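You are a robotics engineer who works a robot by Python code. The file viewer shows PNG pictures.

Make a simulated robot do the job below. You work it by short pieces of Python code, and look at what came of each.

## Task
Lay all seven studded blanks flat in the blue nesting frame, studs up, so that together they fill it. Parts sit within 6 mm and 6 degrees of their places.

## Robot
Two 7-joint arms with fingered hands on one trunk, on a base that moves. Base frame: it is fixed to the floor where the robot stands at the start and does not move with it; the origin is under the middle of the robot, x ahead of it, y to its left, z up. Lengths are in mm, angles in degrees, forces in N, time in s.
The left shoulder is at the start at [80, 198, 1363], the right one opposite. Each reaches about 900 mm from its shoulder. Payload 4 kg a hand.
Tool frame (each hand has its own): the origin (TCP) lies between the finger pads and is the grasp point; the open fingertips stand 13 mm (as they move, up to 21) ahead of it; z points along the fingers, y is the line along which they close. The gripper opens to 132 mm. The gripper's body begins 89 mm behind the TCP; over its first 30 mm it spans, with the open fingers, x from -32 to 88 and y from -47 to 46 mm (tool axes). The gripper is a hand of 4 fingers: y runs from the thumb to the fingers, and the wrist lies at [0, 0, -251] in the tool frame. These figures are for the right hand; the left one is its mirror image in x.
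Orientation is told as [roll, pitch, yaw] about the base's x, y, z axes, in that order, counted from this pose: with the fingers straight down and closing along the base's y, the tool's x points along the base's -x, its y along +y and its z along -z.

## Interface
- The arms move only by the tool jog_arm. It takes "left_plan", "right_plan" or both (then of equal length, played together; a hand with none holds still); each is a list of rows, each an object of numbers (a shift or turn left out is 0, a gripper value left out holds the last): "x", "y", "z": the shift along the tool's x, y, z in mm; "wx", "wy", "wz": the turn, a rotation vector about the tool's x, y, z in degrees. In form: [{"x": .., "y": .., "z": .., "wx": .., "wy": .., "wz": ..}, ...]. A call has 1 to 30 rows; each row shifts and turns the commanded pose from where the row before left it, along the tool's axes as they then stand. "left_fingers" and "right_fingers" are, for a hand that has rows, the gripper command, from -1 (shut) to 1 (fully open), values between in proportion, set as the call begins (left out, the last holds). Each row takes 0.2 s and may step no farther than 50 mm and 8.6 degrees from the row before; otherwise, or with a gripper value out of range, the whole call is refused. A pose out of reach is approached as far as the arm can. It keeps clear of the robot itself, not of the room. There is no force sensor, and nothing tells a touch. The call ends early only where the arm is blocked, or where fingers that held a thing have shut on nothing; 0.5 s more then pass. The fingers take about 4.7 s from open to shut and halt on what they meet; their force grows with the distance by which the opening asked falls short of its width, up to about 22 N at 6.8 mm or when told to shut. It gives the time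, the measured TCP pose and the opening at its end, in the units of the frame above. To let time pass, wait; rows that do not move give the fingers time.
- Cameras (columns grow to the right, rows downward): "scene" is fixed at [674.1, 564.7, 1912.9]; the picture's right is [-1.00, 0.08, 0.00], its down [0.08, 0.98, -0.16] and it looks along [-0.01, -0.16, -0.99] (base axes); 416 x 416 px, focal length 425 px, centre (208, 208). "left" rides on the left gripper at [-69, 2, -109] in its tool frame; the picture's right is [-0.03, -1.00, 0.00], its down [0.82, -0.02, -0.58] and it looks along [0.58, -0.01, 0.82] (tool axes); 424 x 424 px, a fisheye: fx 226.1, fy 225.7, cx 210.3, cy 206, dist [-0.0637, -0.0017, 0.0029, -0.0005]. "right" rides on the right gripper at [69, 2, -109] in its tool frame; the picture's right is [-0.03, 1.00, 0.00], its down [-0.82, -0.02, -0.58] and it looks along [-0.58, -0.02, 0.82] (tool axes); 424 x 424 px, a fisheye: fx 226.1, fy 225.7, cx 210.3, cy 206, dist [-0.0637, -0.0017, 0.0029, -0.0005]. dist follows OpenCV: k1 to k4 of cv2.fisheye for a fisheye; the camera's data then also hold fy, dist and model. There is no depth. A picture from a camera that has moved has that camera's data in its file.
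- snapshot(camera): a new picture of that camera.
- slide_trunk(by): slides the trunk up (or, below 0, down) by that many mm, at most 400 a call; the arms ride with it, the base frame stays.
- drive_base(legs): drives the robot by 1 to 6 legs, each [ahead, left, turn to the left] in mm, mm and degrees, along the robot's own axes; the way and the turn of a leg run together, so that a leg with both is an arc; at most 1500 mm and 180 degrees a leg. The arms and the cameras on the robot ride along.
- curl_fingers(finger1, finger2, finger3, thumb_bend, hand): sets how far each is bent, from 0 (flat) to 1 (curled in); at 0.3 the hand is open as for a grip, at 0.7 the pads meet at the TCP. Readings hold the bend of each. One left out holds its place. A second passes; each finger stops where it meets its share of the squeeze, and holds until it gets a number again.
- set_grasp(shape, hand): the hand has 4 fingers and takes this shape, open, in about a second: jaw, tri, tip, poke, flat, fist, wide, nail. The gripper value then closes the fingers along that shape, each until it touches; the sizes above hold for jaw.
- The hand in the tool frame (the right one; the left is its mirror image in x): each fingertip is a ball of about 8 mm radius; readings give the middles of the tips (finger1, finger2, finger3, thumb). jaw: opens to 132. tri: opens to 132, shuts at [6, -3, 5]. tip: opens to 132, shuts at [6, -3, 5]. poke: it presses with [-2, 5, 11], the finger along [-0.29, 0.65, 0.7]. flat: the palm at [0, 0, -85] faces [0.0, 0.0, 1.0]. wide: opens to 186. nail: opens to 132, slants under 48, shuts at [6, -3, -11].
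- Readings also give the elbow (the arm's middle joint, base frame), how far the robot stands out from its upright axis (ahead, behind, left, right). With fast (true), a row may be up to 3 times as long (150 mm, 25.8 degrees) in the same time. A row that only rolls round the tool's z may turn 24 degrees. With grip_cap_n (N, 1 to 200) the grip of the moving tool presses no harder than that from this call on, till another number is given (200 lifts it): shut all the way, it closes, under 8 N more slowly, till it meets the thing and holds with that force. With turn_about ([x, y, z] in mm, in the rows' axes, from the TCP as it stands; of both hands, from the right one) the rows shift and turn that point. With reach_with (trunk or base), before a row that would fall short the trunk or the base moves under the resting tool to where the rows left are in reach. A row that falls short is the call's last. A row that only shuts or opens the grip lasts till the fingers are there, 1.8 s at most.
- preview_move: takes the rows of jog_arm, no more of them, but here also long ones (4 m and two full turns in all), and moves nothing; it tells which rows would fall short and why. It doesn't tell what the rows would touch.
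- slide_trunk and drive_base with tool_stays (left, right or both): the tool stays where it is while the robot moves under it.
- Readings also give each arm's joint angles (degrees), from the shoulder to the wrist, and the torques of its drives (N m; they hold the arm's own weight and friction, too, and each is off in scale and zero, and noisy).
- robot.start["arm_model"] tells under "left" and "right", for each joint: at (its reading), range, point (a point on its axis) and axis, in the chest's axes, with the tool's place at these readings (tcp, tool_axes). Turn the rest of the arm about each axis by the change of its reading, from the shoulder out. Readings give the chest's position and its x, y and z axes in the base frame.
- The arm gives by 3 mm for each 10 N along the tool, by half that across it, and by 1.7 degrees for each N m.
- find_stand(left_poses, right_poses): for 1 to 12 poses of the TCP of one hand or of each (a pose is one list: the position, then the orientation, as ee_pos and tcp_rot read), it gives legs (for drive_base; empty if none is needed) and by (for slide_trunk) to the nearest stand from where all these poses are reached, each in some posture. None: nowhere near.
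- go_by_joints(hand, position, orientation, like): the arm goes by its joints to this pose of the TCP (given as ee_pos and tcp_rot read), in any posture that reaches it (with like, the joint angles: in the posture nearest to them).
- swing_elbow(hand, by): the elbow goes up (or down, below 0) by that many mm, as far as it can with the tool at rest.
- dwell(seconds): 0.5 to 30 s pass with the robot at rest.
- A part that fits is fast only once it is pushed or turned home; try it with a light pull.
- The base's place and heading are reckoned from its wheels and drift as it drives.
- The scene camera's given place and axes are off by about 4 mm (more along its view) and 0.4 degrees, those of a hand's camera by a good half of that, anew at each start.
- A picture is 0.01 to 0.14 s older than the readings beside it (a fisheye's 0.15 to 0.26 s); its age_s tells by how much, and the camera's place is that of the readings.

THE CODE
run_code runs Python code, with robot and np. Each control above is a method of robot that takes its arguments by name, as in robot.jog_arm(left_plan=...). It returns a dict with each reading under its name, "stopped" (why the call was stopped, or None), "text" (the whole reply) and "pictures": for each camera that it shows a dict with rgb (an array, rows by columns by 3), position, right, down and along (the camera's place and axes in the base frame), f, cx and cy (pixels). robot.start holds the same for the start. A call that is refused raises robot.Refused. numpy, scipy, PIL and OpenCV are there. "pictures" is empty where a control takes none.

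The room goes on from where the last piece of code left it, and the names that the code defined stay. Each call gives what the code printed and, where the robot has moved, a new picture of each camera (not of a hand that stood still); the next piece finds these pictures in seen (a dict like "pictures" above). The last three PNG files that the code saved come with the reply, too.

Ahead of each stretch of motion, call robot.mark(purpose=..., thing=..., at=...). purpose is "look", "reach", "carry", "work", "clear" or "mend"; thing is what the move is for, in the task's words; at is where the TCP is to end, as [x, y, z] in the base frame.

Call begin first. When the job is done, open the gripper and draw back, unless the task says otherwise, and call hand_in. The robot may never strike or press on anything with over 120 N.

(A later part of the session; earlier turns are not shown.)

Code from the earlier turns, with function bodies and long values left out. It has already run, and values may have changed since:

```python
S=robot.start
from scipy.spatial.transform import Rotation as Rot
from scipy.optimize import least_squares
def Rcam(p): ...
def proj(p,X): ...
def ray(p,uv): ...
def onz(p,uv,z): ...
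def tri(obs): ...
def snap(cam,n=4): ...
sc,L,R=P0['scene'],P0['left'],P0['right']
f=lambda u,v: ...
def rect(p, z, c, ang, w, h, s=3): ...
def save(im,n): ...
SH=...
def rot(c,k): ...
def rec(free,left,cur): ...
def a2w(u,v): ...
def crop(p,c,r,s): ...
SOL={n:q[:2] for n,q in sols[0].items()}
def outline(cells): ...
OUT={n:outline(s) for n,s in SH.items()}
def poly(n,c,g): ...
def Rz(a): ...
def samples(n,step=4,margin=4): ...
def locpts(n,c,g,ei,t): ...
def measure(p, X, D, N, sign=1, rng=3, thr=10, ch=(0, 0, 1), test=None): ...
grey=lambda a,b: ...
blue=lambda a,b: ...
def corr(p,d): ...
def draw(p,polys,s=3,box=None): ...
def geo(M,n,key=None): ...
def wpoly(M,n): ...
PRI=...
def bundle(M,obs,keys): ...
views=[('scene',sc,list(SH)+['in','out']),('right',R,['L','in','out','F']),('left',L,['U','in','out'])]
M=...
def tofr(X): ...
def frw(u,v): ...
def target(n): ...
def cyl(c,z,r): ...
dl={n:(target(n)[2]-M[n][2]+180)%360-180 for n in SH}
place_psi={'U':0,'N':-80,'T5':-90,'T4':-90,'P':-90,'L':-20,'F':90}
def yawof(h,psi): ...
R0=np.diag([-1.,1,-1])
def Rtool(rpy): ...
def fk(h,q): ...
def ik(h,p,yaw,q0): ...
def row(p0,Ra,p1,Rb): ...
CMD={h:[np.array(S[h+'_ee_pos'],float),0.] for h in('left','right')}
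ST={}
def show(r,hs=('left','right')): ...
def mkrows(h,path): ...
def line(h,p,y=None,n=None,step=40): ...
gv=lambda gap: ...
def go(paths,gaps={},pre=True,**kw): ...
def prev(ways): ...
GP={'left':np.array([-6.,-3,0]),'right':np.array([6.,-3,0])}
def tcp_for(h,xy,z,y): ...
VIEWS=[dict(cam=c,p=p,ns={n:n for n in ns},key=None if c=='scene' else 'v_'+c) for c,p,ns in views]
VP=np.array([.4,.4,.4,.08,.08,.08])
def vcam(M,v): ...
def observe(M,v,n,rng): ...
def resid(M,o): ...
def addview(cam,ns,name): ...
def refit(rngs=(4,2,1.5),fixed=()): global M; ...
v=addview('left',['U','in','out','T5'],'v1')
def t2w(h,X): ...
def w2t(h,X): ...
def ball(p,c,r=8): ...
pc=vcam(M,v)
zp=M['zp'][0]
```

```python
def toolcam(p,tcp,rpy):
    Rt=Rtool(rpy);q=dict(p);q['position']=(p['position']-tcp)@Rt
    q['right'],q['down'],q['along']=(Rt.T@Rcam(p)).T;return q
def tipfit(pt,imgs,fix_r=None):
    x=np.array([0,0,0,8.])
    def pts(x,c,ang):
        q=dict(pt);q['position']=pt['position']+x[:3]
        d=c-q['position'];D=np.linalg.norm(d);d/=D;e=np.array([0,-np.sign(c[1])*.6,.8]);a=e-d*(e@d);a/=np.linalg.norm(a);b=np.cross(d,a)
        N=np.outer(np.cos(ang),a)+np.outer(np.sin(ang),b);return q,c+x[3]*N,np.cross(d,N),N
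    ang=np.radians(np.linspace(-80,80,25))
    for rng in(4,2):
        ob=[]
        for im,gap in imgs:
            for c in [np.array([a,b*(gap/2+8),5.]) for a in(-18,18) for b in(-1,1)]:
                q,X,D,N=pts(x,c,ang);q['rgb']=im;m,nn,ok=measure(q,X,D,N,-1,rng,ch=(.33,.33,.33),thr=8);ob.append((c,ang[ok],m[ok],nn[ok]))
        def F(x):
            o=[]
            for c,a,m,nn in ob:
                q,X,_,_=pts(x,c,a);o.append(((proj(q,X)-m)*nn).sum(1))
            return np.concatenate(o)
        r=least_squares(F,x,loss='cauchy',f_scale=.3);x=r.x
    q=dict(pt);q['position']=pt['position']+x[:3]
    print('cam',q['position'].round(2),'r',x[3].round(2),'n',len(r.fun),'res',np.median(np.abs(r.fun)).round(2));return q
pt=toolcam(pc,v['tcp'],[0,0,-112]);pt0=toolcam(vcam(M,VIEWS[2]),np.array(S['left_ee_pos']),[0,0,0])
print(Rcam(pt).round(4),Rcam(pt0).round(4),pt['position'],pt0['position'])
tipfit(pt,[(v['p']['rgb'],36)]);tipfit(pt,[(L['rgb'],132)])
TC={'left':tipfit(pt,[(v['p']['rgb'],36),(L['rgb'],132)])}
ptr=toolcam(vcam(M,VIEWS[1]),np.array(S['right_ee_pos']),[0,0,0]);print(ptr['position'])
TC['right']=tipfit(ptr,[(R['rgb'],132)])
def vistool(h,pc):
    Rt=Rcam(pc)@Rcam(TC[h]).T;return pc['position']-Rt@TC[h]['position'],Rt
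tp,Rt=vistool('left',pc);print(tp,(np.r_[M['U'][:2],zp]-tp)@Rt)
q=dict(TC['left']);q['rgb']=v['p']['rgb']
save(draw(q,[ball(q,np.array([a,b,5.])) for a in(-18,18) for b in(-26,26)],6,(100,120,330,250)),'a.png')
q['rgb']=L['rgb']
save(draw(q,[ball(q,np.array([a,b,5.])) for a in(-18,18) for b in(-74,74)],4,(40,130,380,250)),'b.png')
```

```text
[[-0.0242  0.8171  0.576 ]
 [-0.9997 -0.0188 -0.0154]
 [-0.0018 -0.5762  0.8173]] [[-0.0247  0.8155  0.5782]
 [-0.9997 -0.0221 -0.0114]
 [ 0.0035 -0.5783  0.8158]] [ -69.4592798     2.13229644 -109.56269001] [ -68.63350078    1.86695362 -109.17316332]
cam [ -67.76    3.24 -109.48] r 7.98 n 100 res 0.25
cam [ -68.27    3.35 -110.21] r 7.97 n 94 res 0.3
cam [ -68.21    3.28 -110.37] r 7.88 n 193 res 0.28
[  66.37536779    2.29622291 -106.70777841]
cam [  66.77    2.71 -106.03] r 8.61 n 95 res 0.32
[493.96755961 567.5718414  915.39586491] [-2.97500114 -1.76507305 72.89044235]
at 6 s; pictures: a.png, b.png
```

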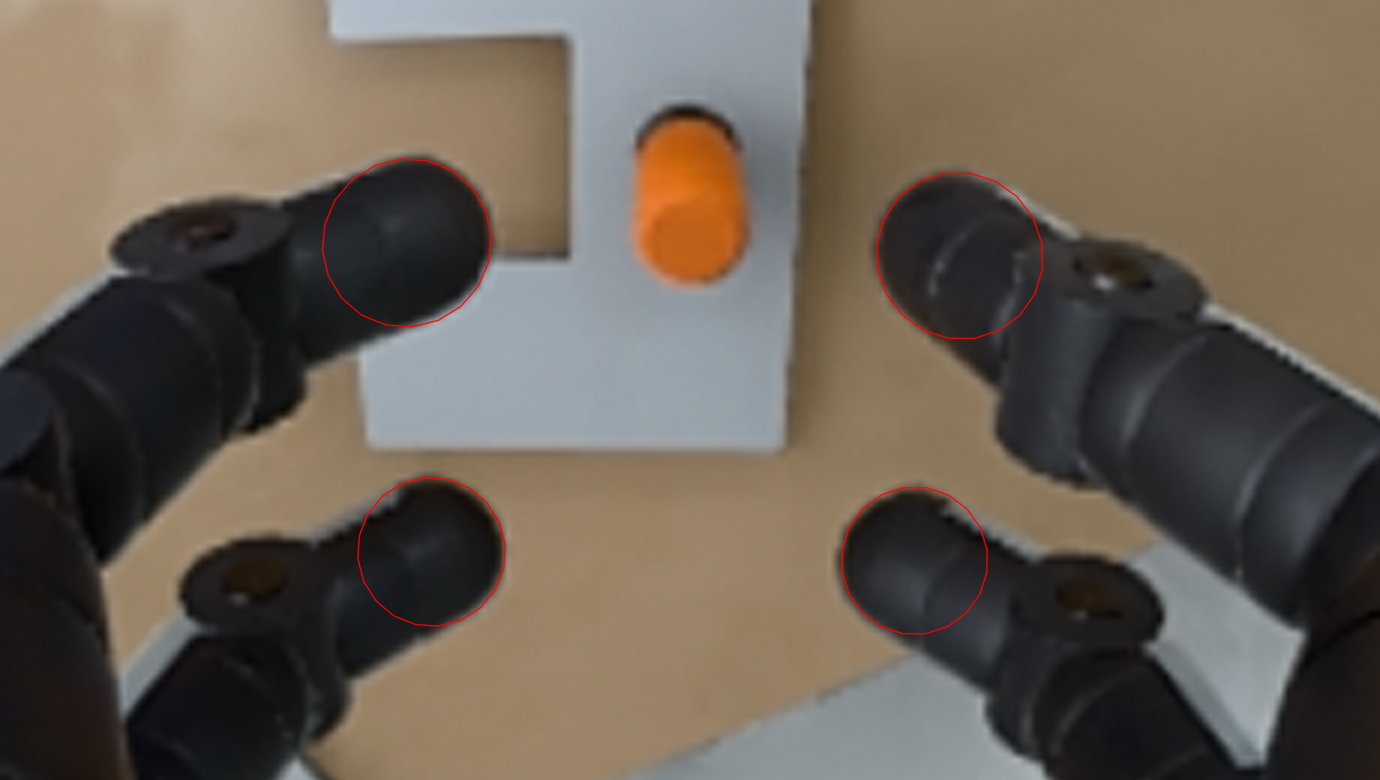

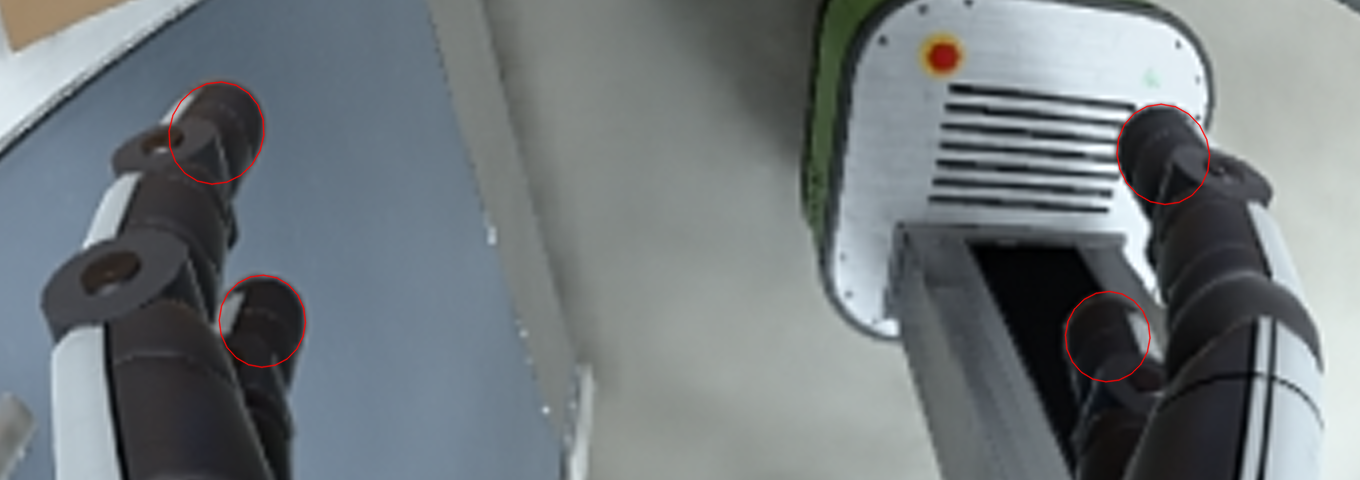

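```python
GP={'left':np.array([-18.,0,0]),'right':np.array([18.,0,0])}
GH=26. # TCP above blank top
def fit6(q,names,Rr,T,rngs=(5,2.5,1.5),tilt=None,zs=None,test=None,ch=(0,0,1)):
    # pose of an outline in the frame of camera dict q; optional priors on tilt (deg) and height
    x=np.zeros(6)
    def pose(x): return Rr@Rot.from_rotvec(np.radians(x[3:])).as_matrix(),T+Rr@x[:3]
    for rng in rngs:
        ob=[];A,t=pose(x)
        for n in names:
            g=M[{'in':'gi','out':'go'}.get(n,'g')][0];ei,tt=samples(n,2 if n in SH else 3,3.5);X,D,N=locpts(n,M['c'][0],g,ei,tt)
            m,nn,ok=measure(q,X@A.T+t,D@A.T,N@A.T,-1 if n=='in' else 1,rng,test=test or (grey if n in SH else blue),ch=ch)
            ob.append((X[ok],m[ok],nn[ok],np.full(ok.sum(),(-1 if n=='in' else 1)*M['bias'][0])))
        X,m,nn,b=[np.concatenate(a) for a in zip(*ob)]
        sg=max(.3,rng/5)
        def E(x):
            A,t=pose(x);return ((proj(q,X@A.T+t)-m)*nn).sum(1)+b
        def F(x):
            r=E(x)/sg;r=np.sign(r)*np.sqrt(np.log1p(r*r))*.4
            return np.r_[r,x[3:5]/(tilt or 20),x[2]/(zs or 20),x[[0,1,5]]/30]
        x=least_squares(F,x).x
    A,t=pose(x);e=np.abs(E(x));return A,t,(int((e<.6).sum()),len(e),float(np.median(e).round(2)))
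def tcam(h,p): q=dict(TC[h]);q['rgb']=p['rgb'];return q
def lpoly(n,A,t):
    V=poly(n,M['c'][0],M[{'in':'gi','out':'go'}.get(n,'g')][0]);return np.c_[V,np.zeros(len(V))]@A.T+t
def eul(A): return Rot.from_matrix(A).as_euler('xyz',degrees=True)
HOLD={}
def see_piece(h,n,box=(60,20,360,320),s=4):
    p=snap(h,3);pc=corr(p,M[h]);tp,Rt=vistool(h,pc);q=tcam(h,p)
    A,t,info=fit6(q,[n],Rt.T@Rz(M[n][2]),Rt.T@(np.r_[M[n][:2],M['zp']]-tp),rngs=(7,4,2,1.5),tilt=.2)
    print('blank in tool',t.round(2),eul(R0@A).round(2),info,'world',(tp+Rt@t).round(2),eul(Rt@A).round(2),'tcp',tp.round(2))
    HOLD[h]=(n,A,t);save(draw(q,[lpoly(n,A,t)]+[cyl([0,0],z,7)@A.T+t for z in(0,30)],s,box),'a.png');return A,t
def rel(h,d): return CMD[h][0]+Rtool([0,0,CMD[h][1]])@np.asarray(d,float)
A,t=see_piece('left','U')
e=rel('left',t-GP['left']-[0,0,GH]);a=CMD['left'][0]
robot.mark(purpose='reach',thing='U-shaped studded blank',at=[float(x) for x in e.round()])
path=[np.r_[a[:2]+(e-a)[:2]*u,a[2]+(e-a)[2]*w,-112] for u,w in[(.5,.2),(.9,.5),(1,.8),(1,1)]]
r=go({'left':path},{'left':24});A,t=see_piece('left','U')
```

```text
blank in tool [-3.05 -1.8  72.73] [ 0.04 -0.02  0.45] (166, 167, 0.15) world [491.12 565.43 842.69] [ 3.0000e-02 -2.0000e-02 -1.1157e+02] tcp [493.94 567.58 915.42]
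t 7.4 stopped None base [1.3, 3.6, 0.0] chest z 1362.7 out [564.0, 275.0, 636.0, 290.0]
left [499.5, 581.1, 869.6] [0.0, 0.0, -112.2] cmd [500.6 583.7 868.3] -112.0 gap 24.2 
  tips [[-17.9, 17.9, 5.4], [18.4, 19.1, 5.4], [18.3, -18.6, 5.1], [-17.9, -20.2, 4.7]] [0.63, 0.63, 0.63, 0.62] 
  q [42.5, 38.9, 12.9, 38.6, 35.5, -109.9, -29.2] elbow [272.8, 371.1, 1157.6]
blank in tool [-17.47  -0.44  28.79] [-0.17 -0.06  0.34] (128, 131, 0.15) world [490.93 565.33 840.44] [-4.000e-02  7.000e-02 -1.116e+02] tcp [497.78 581.34 869.26]
at 7 s; pictures: scene, left, a.png
```

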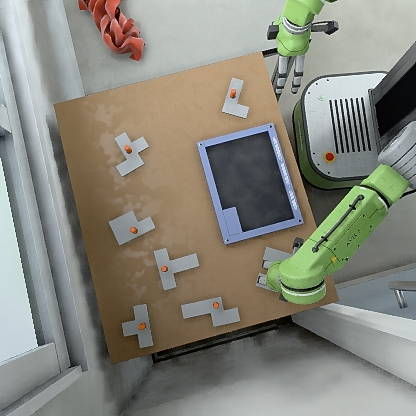

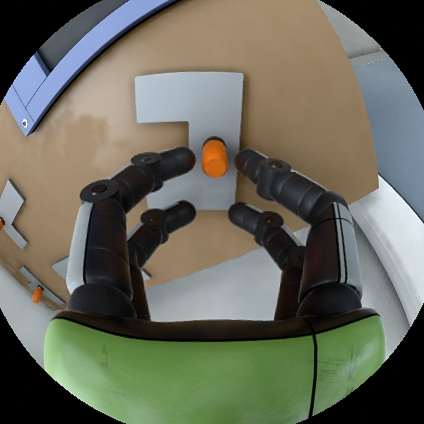

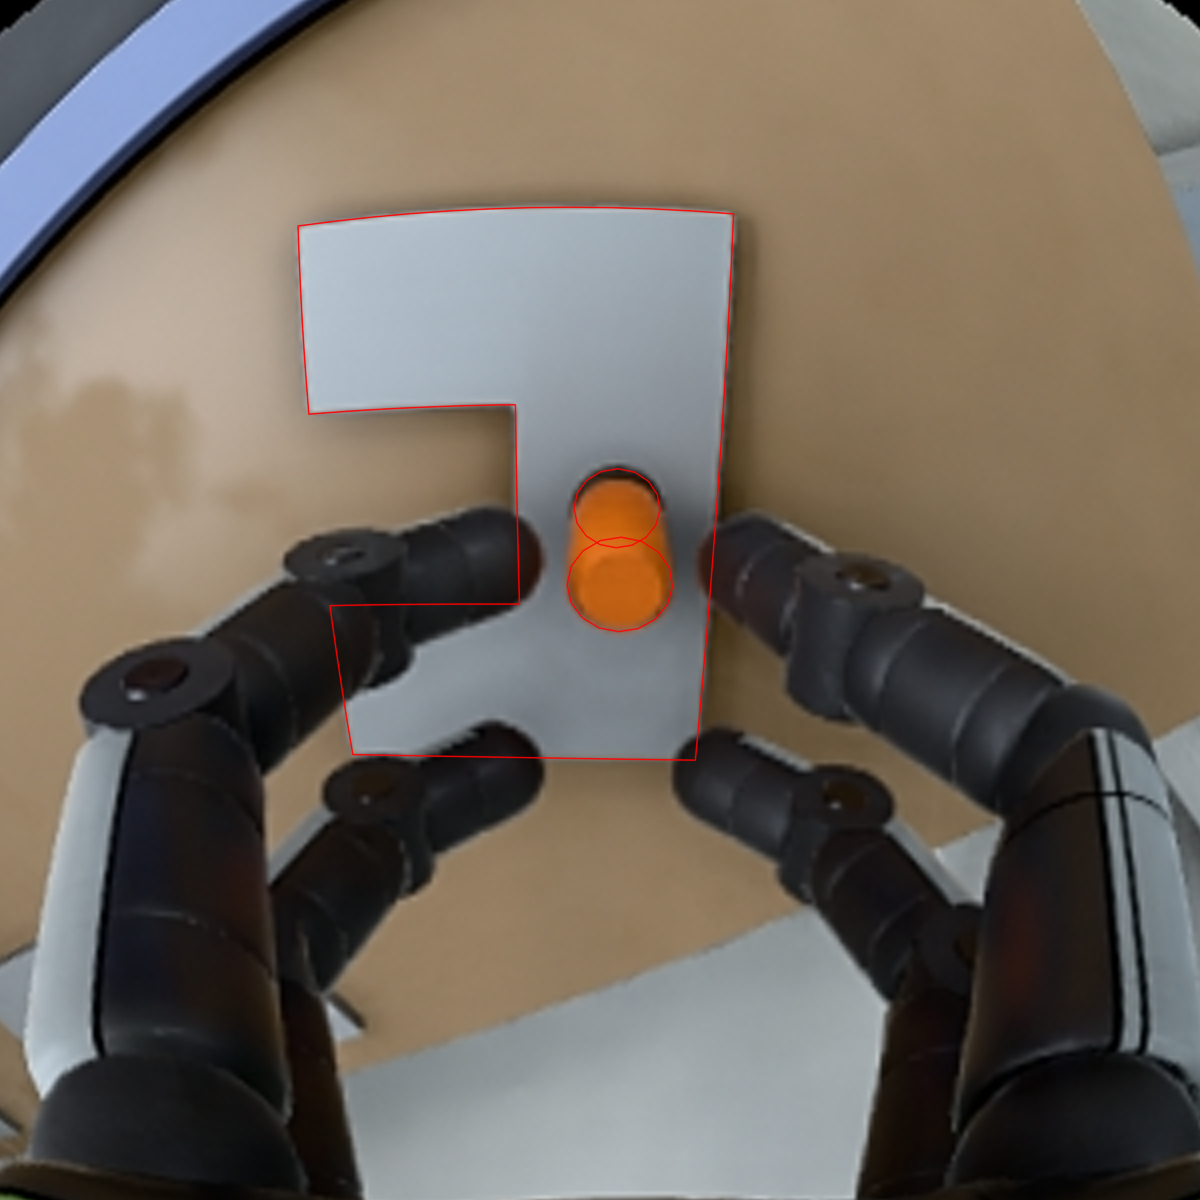

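```python
v=addview('left',['U','in','out'],'v2');refit((3,1.5))
for vv in VIEWS[-2:]:
    print(vv['p']['position'],vv['tcp'])
    for n in vv['ns']:
        o=observe(M,vv,n,2);e=resid(M,o)
        print(vv['key'],n,[(int(i),int((o['ei']==i).sum()),float(np.median(e[o['ei']==i]).round(2))) for i in np.unique(o['ei'])])
save(np.hstack([crop(VIEWS[-2]['p'],(195,140),70,5),crop(VIEWS[-1]['p'],(190,140),70,5)]),'a.png')
print(v['p']['rgb'][66:78,190].round(),v['p']['rgb'][204:216,210].round())
```

```text
c [34.23]
g [-0.79]
gi [0.78]
go [18.73]
zp [840.72]
zf [848.17]
fr [546.87 332.23 -79.82]
scene [ 0.53 -0.16 -5.35 -0.    0.12  0.37]
left [-0.39  1.5  -0.67 -0.   -0.02 -0.16]
right [-1.31 -0.88  2.89 -0.14 -0.12 -0.1 ]
T4 [842.45 667.74 -83.79]
T5 [779.01 534.22 -78.84]
N [659.83 632.73 -82.91]
U [ 491.07  566.27 -111.58]
P [849.33 431.74 -68.22]
F [851.98 219.87 -63.44]
L [ 566.28   91.22 -111.39]
v_right [-0.08 -0.06  0.07 -0.03 -0.02 -0.02]
v_left [-0.02 -0.08  0.12 -0.01 -0.   -0.01]
bias [0.09 0.07]
v1 [ 0.05 -0.41  0.48  0.02  0.03  0.02]
v2 [-0.05  0.58 -0.62 -0.01 -0.03 -0.03]
[('v_right', 'L', 70, 0.1), ('v_right', 'in', 72, 0.18), ('v_right', 'out', 89, 0.19), ('v_right', 'F', 70, 0.12), ('v_left', 'U', 60, 0.11), ('v_left', 'in', 41, 0.1), ('v_left', 'out', 50, 0.1), ('v1', 'U', 82, 0.19), ('v1', 'in', 21, 0.19), ('v1', 'out', 34, 0.09), ('v1', 'T5', 80, 0.09), ('v2', 'U', 65, 0.15), ('v2', 'in', 11, 0.5), ('v2', 'out', 22, 0.08)]
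[ 470.6  503.1 1024.3] [495.5 568.3 916.2]
v1 U [(0, 24, -0.26), (1, 15, -0.01), (2, 7, -0.01), (3, 7, -0.11), (4, 7, -0.11), (5, 3, -0.21), (6, 4, -0.06), (7, 15, -0.11)]
v1 in [(4, 7, -0.29), (5, 14, -0.09)]
v1 out [(2, 10, -0.06), (3, 24, 0.09)]
v1 T5 [(0, 7, -0.01), (1, 15, -0.01), (2, 7, -0.11), (3, 15, -0.01), (4, 7, -0.01), (5, 3, 0.09), (6, 19, -0.01), (7, 7, 0.19)]
[474.2 516.7 978. ] [499.5 581.1 869.6]
v2 U [(0, 19, 0.09), (1, 15, -0.11), (2, 7, 0.09), (3, 7, 0.09), (4, 4, -0.31), (6, 3, 0.09), (7, 11, 0.09)]
v2 in [(4, 2, -0.09), (5, 9, -0.49)]
v2 out [(2, 5, 0.19), (3, 17, -0.01)]
[[148. 127. 102.]
 [142. 122.  98.]
 [133. 114.  90.]
 [130. 111.  88.]
 [120. 105.  86.]
 [132. 127. 117.]
 [170. 175. 176.]
 [174. 183. 191.]
 [170. 181. 192.]
 [170. 182. 192.]
 [170. 181. 192.]
 [169. 181. 191.]] [[124. 133. 138.]
 [125. 133. 139.]
 [124. 133. 139.]
 [127. 135. 140.]
 [127. 131. 134.]
 [124. 122. 116.]
 [110.  98.  82.]
 [111.  94.  70.]
 [116.  96.  70.]
 [119.  99.  73.]
 [120. 100.  74.]
 [121. 101.  75.]]
at 7 s; pictures: a.png
```

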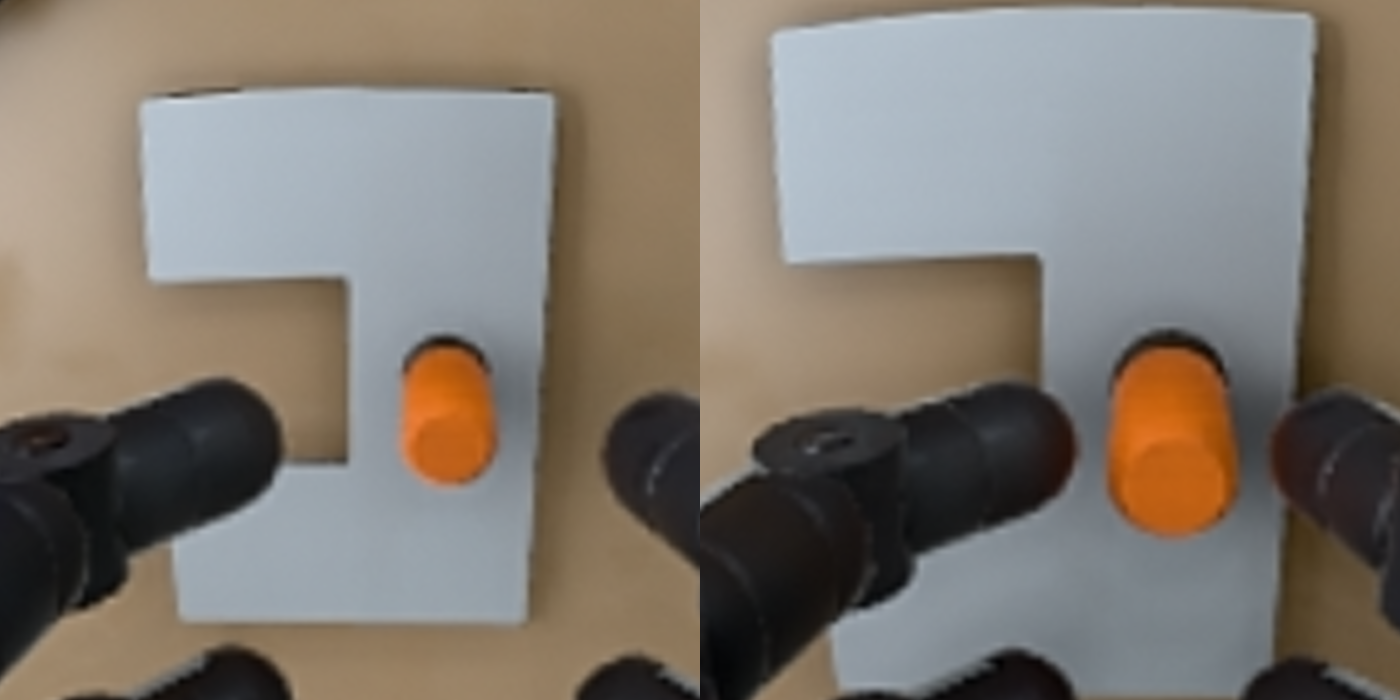

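```python
e=np.r_[rel('left',[.5,-.3,2]),-112]
r=go({'left':[e]*4},{'left':0},grip_cap_n=16);print(r['text'][:200]);A,t=see_piece('left','U')
```

```text
t 8.7 stopped None base [1.3, 3.6, 0.0] chest z 1362.6 out [556.0, 275.0, 637.0, 290.0]
left [499.6, 581.7, 866.4] [0.0, 0.1, -112.2] cmd [500.5 584.3 866.3] -112.0 gap 7.6 
  tips [[-17.5, 14.1, 5.3], [18.1, 6.4, 6.6], [18.7, -6.8, 5.9], [-18.4, -15.1, 4.8]] [0.67, 0.7, 0.7, 0.66] 
  q [42.6, 39.2, 12.5, 38.4, 35.1, -109.2, -29.6] elbow [273.3, 373.4, 1156.2]
time: 8.7
left_ee_pos: [499.6, 581.7, 866.4]
left_tcp_rot: [0.0, 0.1, -112.2]
left_finger_gap: 7.6
left_shape: tri
left_bend: [0.67, 0.7, 0.7, 0.66]
left_fingertips: [[-17.5, 14.1, 5.3], [18.1, 6.4, 6
blank in tool [-17.46  -1.05  23.98] [-0.22 -0.19  0.41] (99, 101, 0.16) world [491.29 565.89 841.63] [-1.0000e-02  1.0000e-02 -1.1148e+02] tcp [498.66 581.66 865.67]
at 9 s; pictures: scene, left, a.png
```

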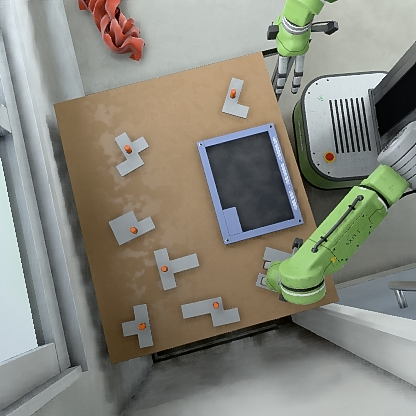

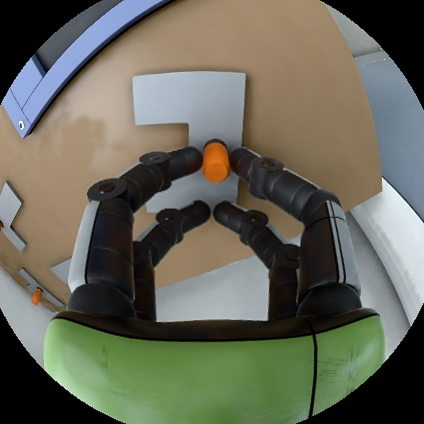

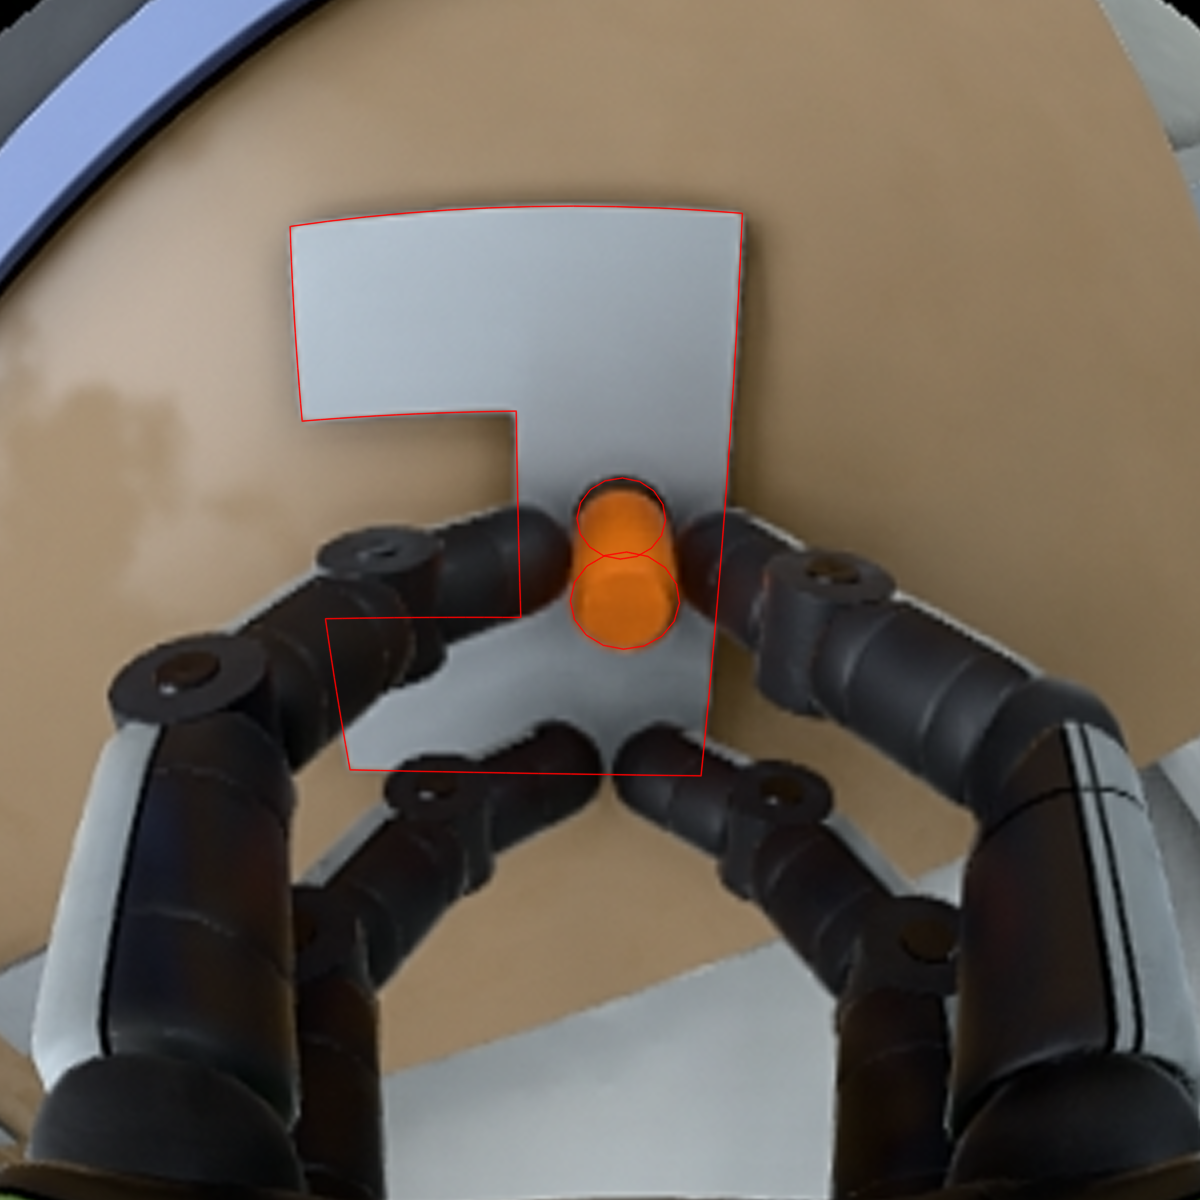

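```python
def target(n):
    k,(i,j)=SOL[n];F_=M['fr'];c=M['c'][0]
    return np.r_[F_[:2]+(Rz(F_[2])@[(i-3)*c,(j-2)*c,0])[:2],(F_[2]+90*k+180)%360-180]
def see_held(h,box=(60,20,360,320),s=4,tilt=3,zs=1,rngs=(5,2.5,1.5)):
    n,A,t=HOLD[h];p=snap(h,3);q=tcam(h,p)
    A,t,info=fit6(q,[n],A,t,tilt=tilt,zs=zs,rngs=rngs);print('held',t.round(2),eul(R0@A).round(2),info)
    HOLD[h]=(n,A,t);save(draw(q,[lpoly(n,A,t)]+[cyl([0,0],z,7)@A.T+t for z in(0,30)],s,box),'a.png');return p
GRIP=dict(p=snap('left',3),hold=HOLD['left'],z=CMD['left'][0][2])
robot.mark(purpose='carry',thing='U-shaped studded blank',at=[float(x) for x in tcp_for('left',target('U'),867,-170).round()])
a=CMD['left'][0]
r=go({'left':[np.r_[a+[0,0,d],-112] for d in(6,17,30)]});p=see_held('left')
```

```text
t 9.7 stopped None base [1.3, 3.6, 0.0] chest z 1362.6 out [557.0, 275.0, 637.0, 290.0]
left [499.5, 583.5, 896.6] [0.0, 0.2, -112.2] cmd [500.5 584.3 896.3] -112.0 gap 7.6 
  tips [[-17.7, 12.7, 5.7], [17.7, 5.5, 3.7], [17.8, -4.3, 4.2], [-17.7, -11.9, 5.2]] [0.68, 0.71, 0.72, 0.67] 
  q [42.5, 36.9, 17.7, 40.4, 38.7, -116.1, -25.9] elbow [269.3, 373.1, 1161.8]
held [-17.33  -0.93  23.57] [-1.56 -0.22  0.75] (102, 102, 0.13)
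at 10 s; pictures: scene, left, a.png
```

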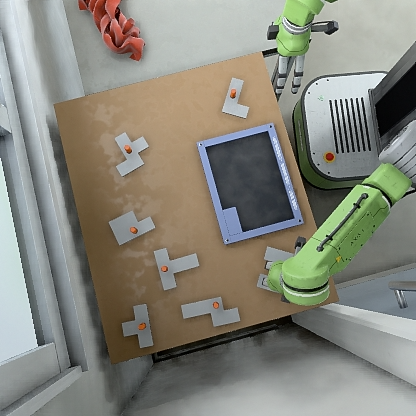

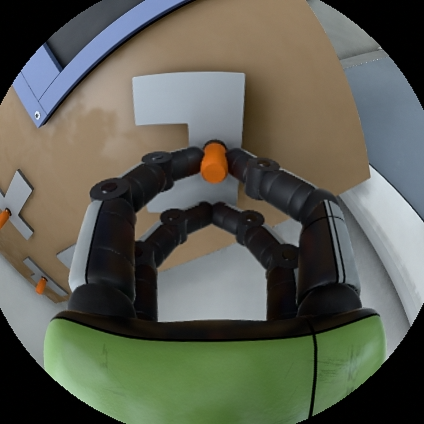

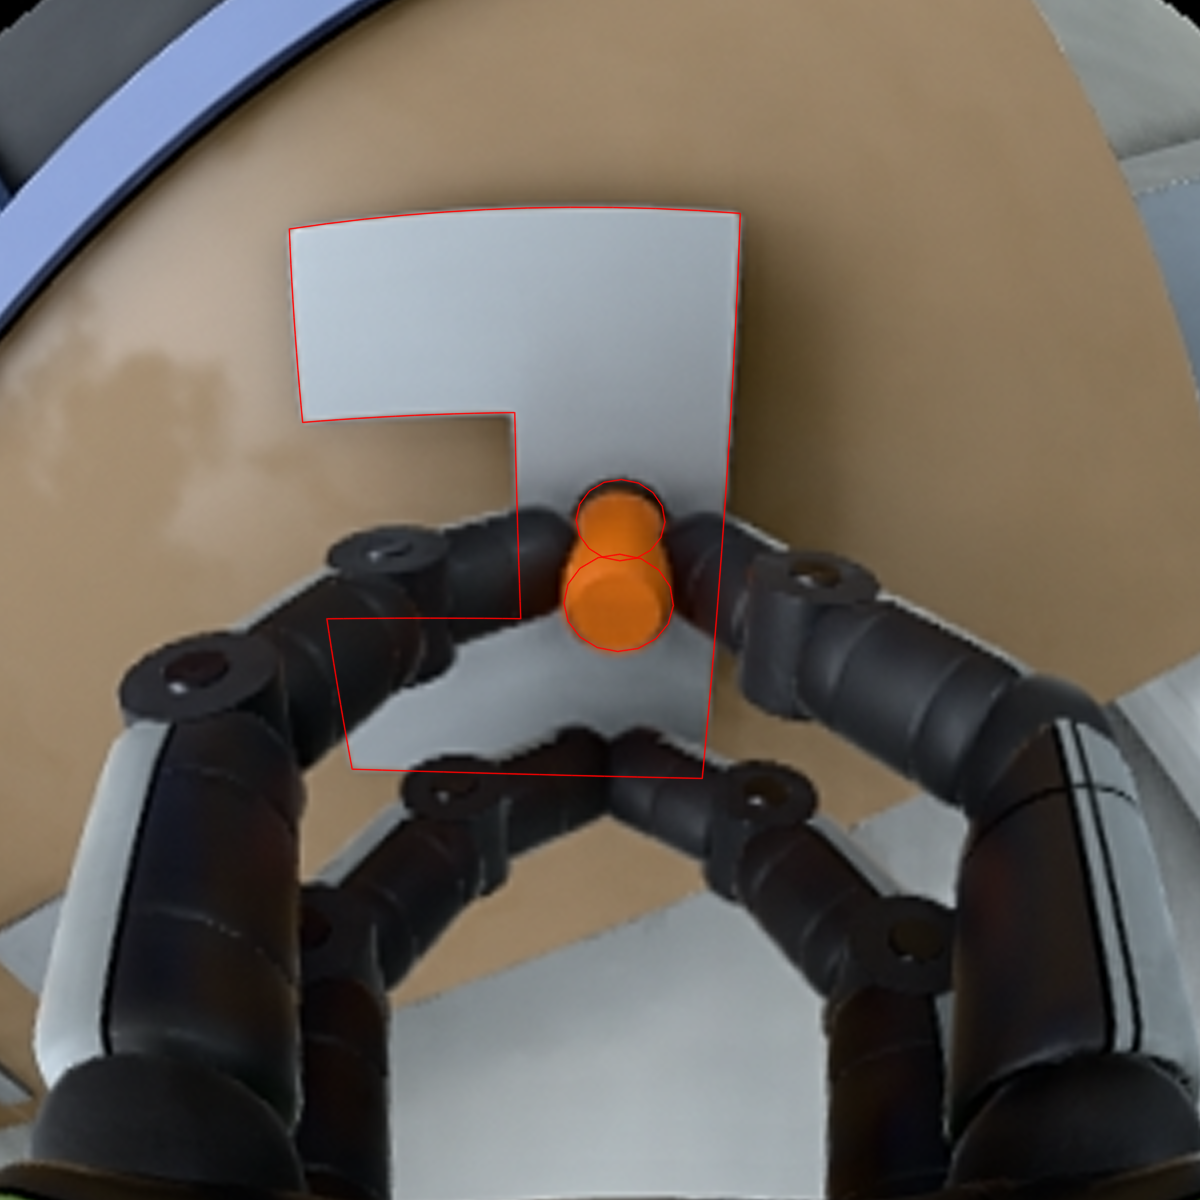

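```python
def ease(n): s=np.arange(1,n+1)/n;return .35*s+.65*(3*s*s-2*s**3)
def see_frame(h,p=None,tilt=.15,zs=1.):
    p=p or snap(h,3);pc=corr(p,M[h]);tp,Rt=vistool(h,pc);q=tcam(h,p)
    A,t,info=fit6(q,['in','out'],Rt.T@Rz(M['fr'][2]),Rt.T@(np.r_[M['fr'][:2],M['zf']]-tp),rngs=(5,3,1.5),tilt=tilt,zs=zs)
    print('frame world',(tp+Rt@t).round(2),eul(Rt@A).round(2),info,'tcp',tp.round(2));return A,t
def slot(n):
    k,(i,j)=SOL[n];c=M['c'][0];return Rz(90*k),np.array([(i-3)*c,(j-2)*c,0])
def align(h,box=(0,0,424,330),s=3,**kw):
    p=see_held(h,**kw);n,A,t=HOLD[h];B,u=see_frame(h,p);Rs,ts=slot(n)
    e=B.T@(t-u)-ts;ang=eul(B.T@A@Rs.T)
    print('OFF slot u,v,z',e.round(2),'tilt/yaw',ang.round(2))
    q=tcam(h,p);save(draw(q,[lpoly(n,A,t),lpoly('in',B,u),lpoly('out',B,u)],s,box),'a.png')
    # commanded pose that puts the stud over its slot, same height
    y=CMD[h][1];stud=CMD[h][0]+Rtool([0,0,y])@(t-B@np.r_[e[:2],0]);y2=y-ang[2]
    g=stud-Rtool([0,0,y2])@t;g[2]=CMD[h][0][2]
    LAST.update(p=p,B=B,u=u,e=e,ang=ang);print('goal',g.round(2),round(y2,2));return np.r_[g,y2]
LAST={}
np.set_printoptions(suppress=True)
n,A,t=HOLD['left'];T=target(n);y=T[2]-eul(R0@A)[2]
g=np.r_[T[:2],0]-Rtool([0,0,y])@t;g[2]=GRIP['z']+17
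a=np.r_[CMD['left'][0],CMD['left'][1]];b=np.r_[g,y]
path=[a+(b-a)*s for s in ease(10)]
for q,s in zip(path,np.arange(1,11)/10):q[2]=a[2]+(b[2]-a[2])*s**3
r=go({'left':path});G=align('left')
```

```text
t 12.2 stopped None base [1.3, 3.6, 0.0] chest z 1358.4 out [566.0, 275.0, 484.0, 290.0]
left [511.7, 425.8, 883.9] [-0.2, -0.1, -170.8] cmd [512.3 429.2 883.3] -170.57 gap 7.6 
  tips [[-17.7, 12.7, 5.7], [17.7, 5.5, 3.7], [17.8, -4.3, 4.2], [-17.7, -11.9, 5.2]] [0.68, 0.71, 0.72, 0.67] 
  q [27.9, 14.3, 28.0, 62.0, 47.6, -131.1, -60.9] elbow [240.3, 282.3, 1099.0]
held [-17.37  -0.92  23.15] [-1.85 -0.55  0.71] (102, 104, 0.13)
frame world [547.76 332.14 848.61] [  0.02   0.1  -80.33] (296, 301, 0.11) tcp [511.97 427.79 882.59]
OFF slot u,v,z [ 1.38 -2.3  10.62] tilt/yaw [-0.45  1.75  0.44]
goal [514.34 430.81 883.27] -171.01
at 12 s; pictures: scene, left, a.png
```

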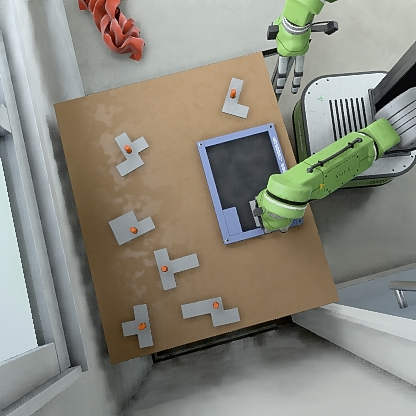

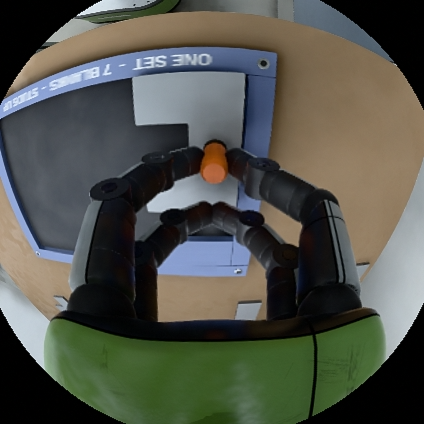

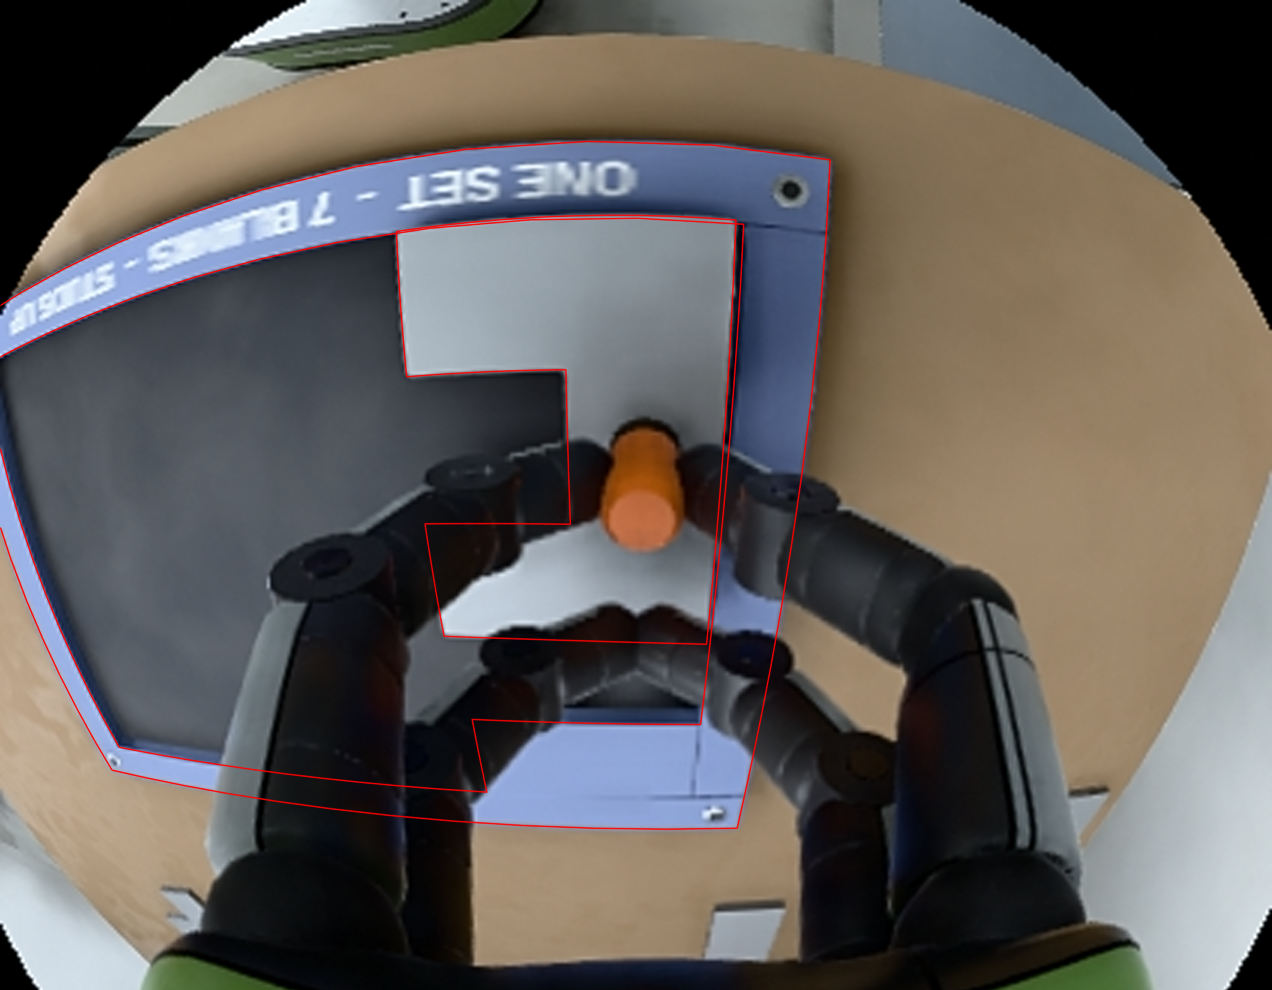

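```python
v=addview('left',['in','out'],'v3')
g=G.copy();g[2]-=4.5
r=go({'left':[g]});G=align('left')
q=tcam('left',LAST['p']);B,u=LAST['B'],LAST['u']
save(np.vstack([draw(q,[lpoly('in',B,u),lpoly('in',B,u-B@[0,0,8])],8,(150,215,280,280)),draw(q,[lpoly('in',B,u),lpoly('in',B,u-B@[0,0,8])],8,(0,200,130,280))]),'b.png')
```

```text
t 12.7 stopped None base [1.3, 3.6, 0.0] chest z 1358.4 out [567.0, 275.0, 485.0, 290.0]
left [512.9, 428.4, 879.3] [-0.2, 0.0, -171.3] cmd [514.3 430.8 878.8] -171.01 gap 7.6 
  tips [[-17.7, 12.7, 5.7], [17.7, 5.5, 3.7], [17.8, -4.3, 4.2], [-17.7, -11.9, 5.2]] [0.68, 0.71, 0.72, 0.67] 
  q [28.0, 15.0, 27.1, 61.5, 46.8, -129.9, -62.3] elbow [240.6, 281.4, 1097.7]
held [-17.24  -0.92  23.06] [-2.23 -0.46  0.85] (105, 105, 0.11)
frame world [547.76 332.79 848.46] [ -0.12  -0.12 -80.3 ] (298, 307, 0.12) tcp [512.89 428.88 878.92]
OFF slot u,v,z [ 1.01 -1.18  7.55] tilt/yaw [-0.35  2.22  0.01]
goal [515.33 432.   878.77] -171.02
at 13 s; pictures: scene, left, a.png, b.png
```

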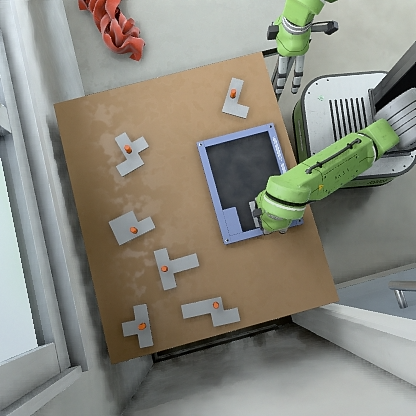

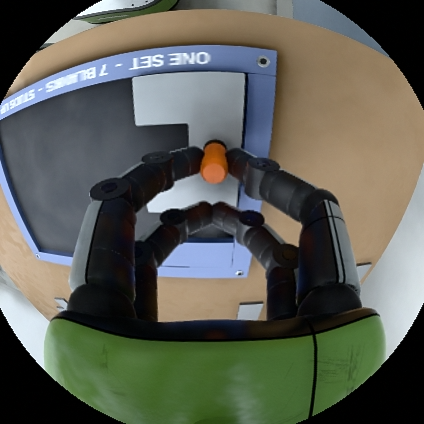

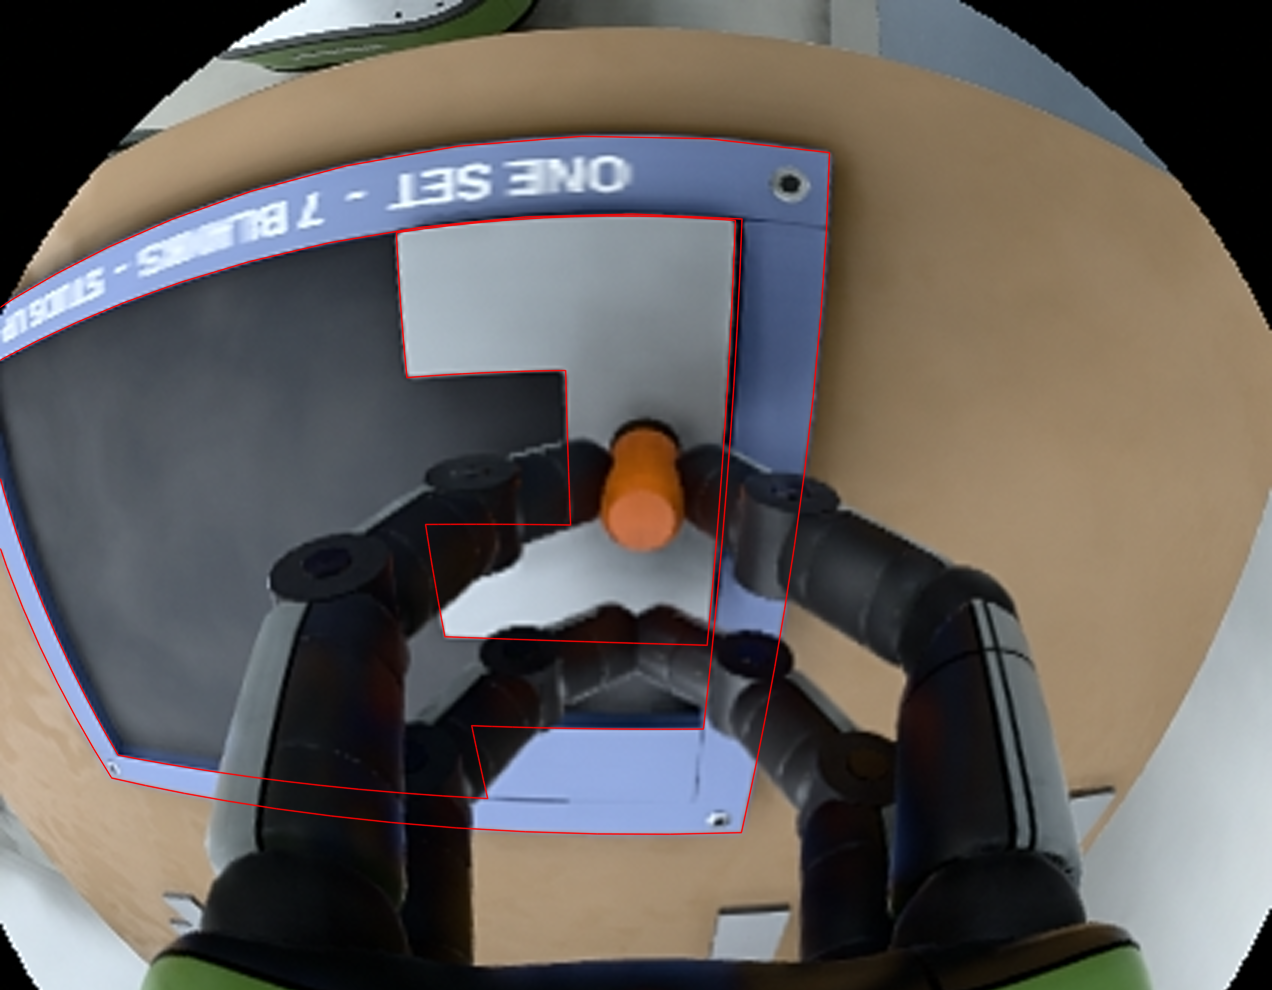

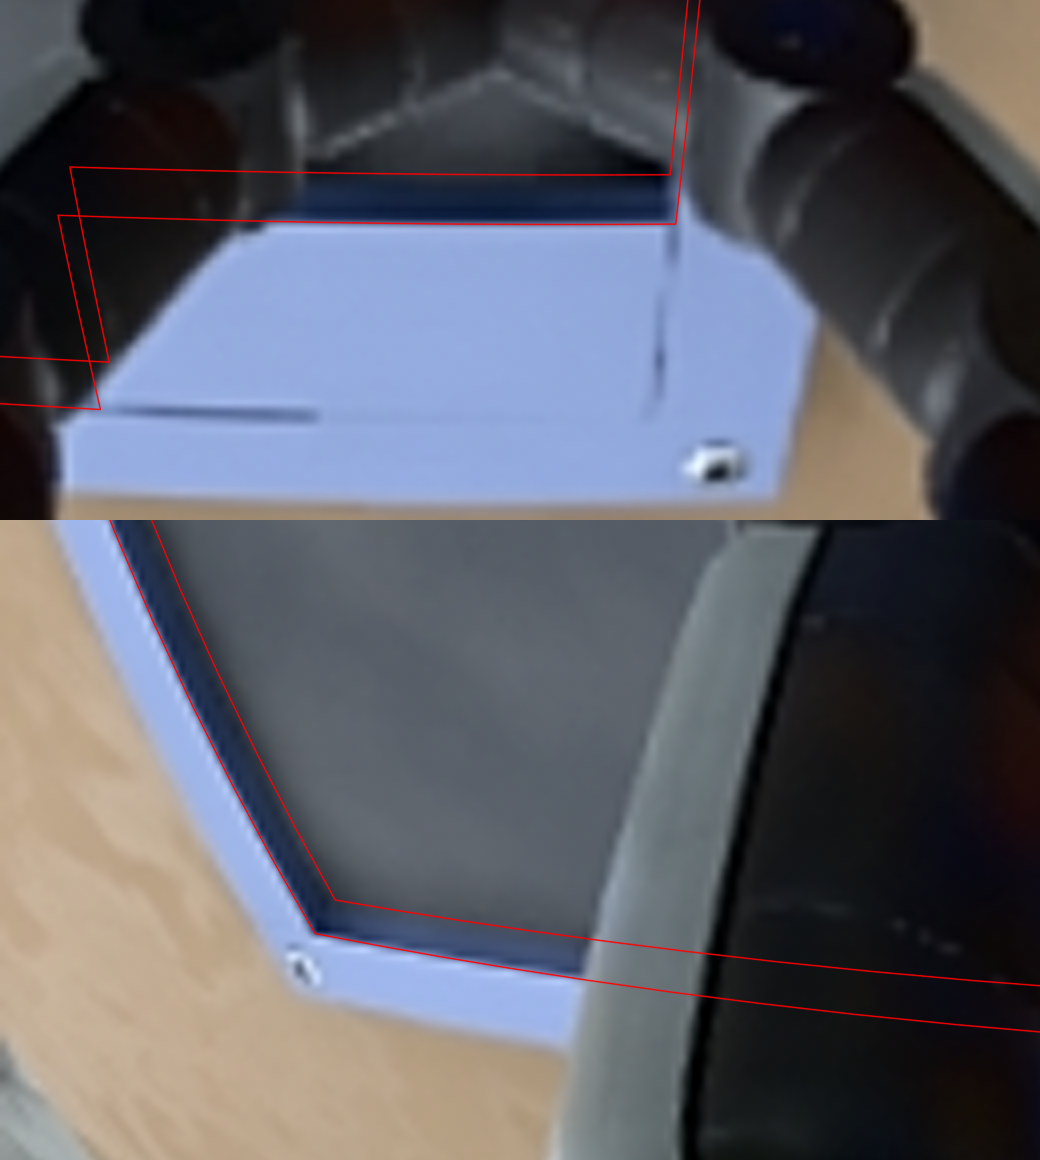

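```python
r=go({'left':[G-[0,0,d,0] for d in(2,6.5,11)]});G=align('left')
```

```text
t 13.7 stopped None base [1.3, 3.6, 0.0] chest z 1358.9 out [567.0, 275.0, 487.0, 291.0]
left [515.4, 429.7, 871.4] [-0.2, 0.1, -171.2] cmd [515.3 432.  867.8] -171.02 gap 7.7 
  tips [[-17.2, 11.9, 4.0], [17.7, 5.5, 3.7], [17.8, -4.3, 4.2], [-17.7, -11.9, 5.2]] [0.68, 0.71, 0.72, 0.67] 
  q [28.2, 16.3, 25.3, 60.5, 45.1, -127.2, -64.2] elbow [244.1, 287.3, 1094.8]
held [-17.38  -0.16  22.8 ] [-0.35 -0.22  0.78] (100, 100, 0.12)
frame world [548.05 333.64 849.44] [ -0.13  -0.01 -79.71] (301, 310, 0.13) tcp [514.91 431.95 871.02]
OFF slot u,v,z [-0.52  1.89 -1.32] tilt/yaw [ 0.06  0.38 -0.52]
goal [513.54 431.31 867.77] -170.5
at 14 s; pictures: scene, left, a.png
```

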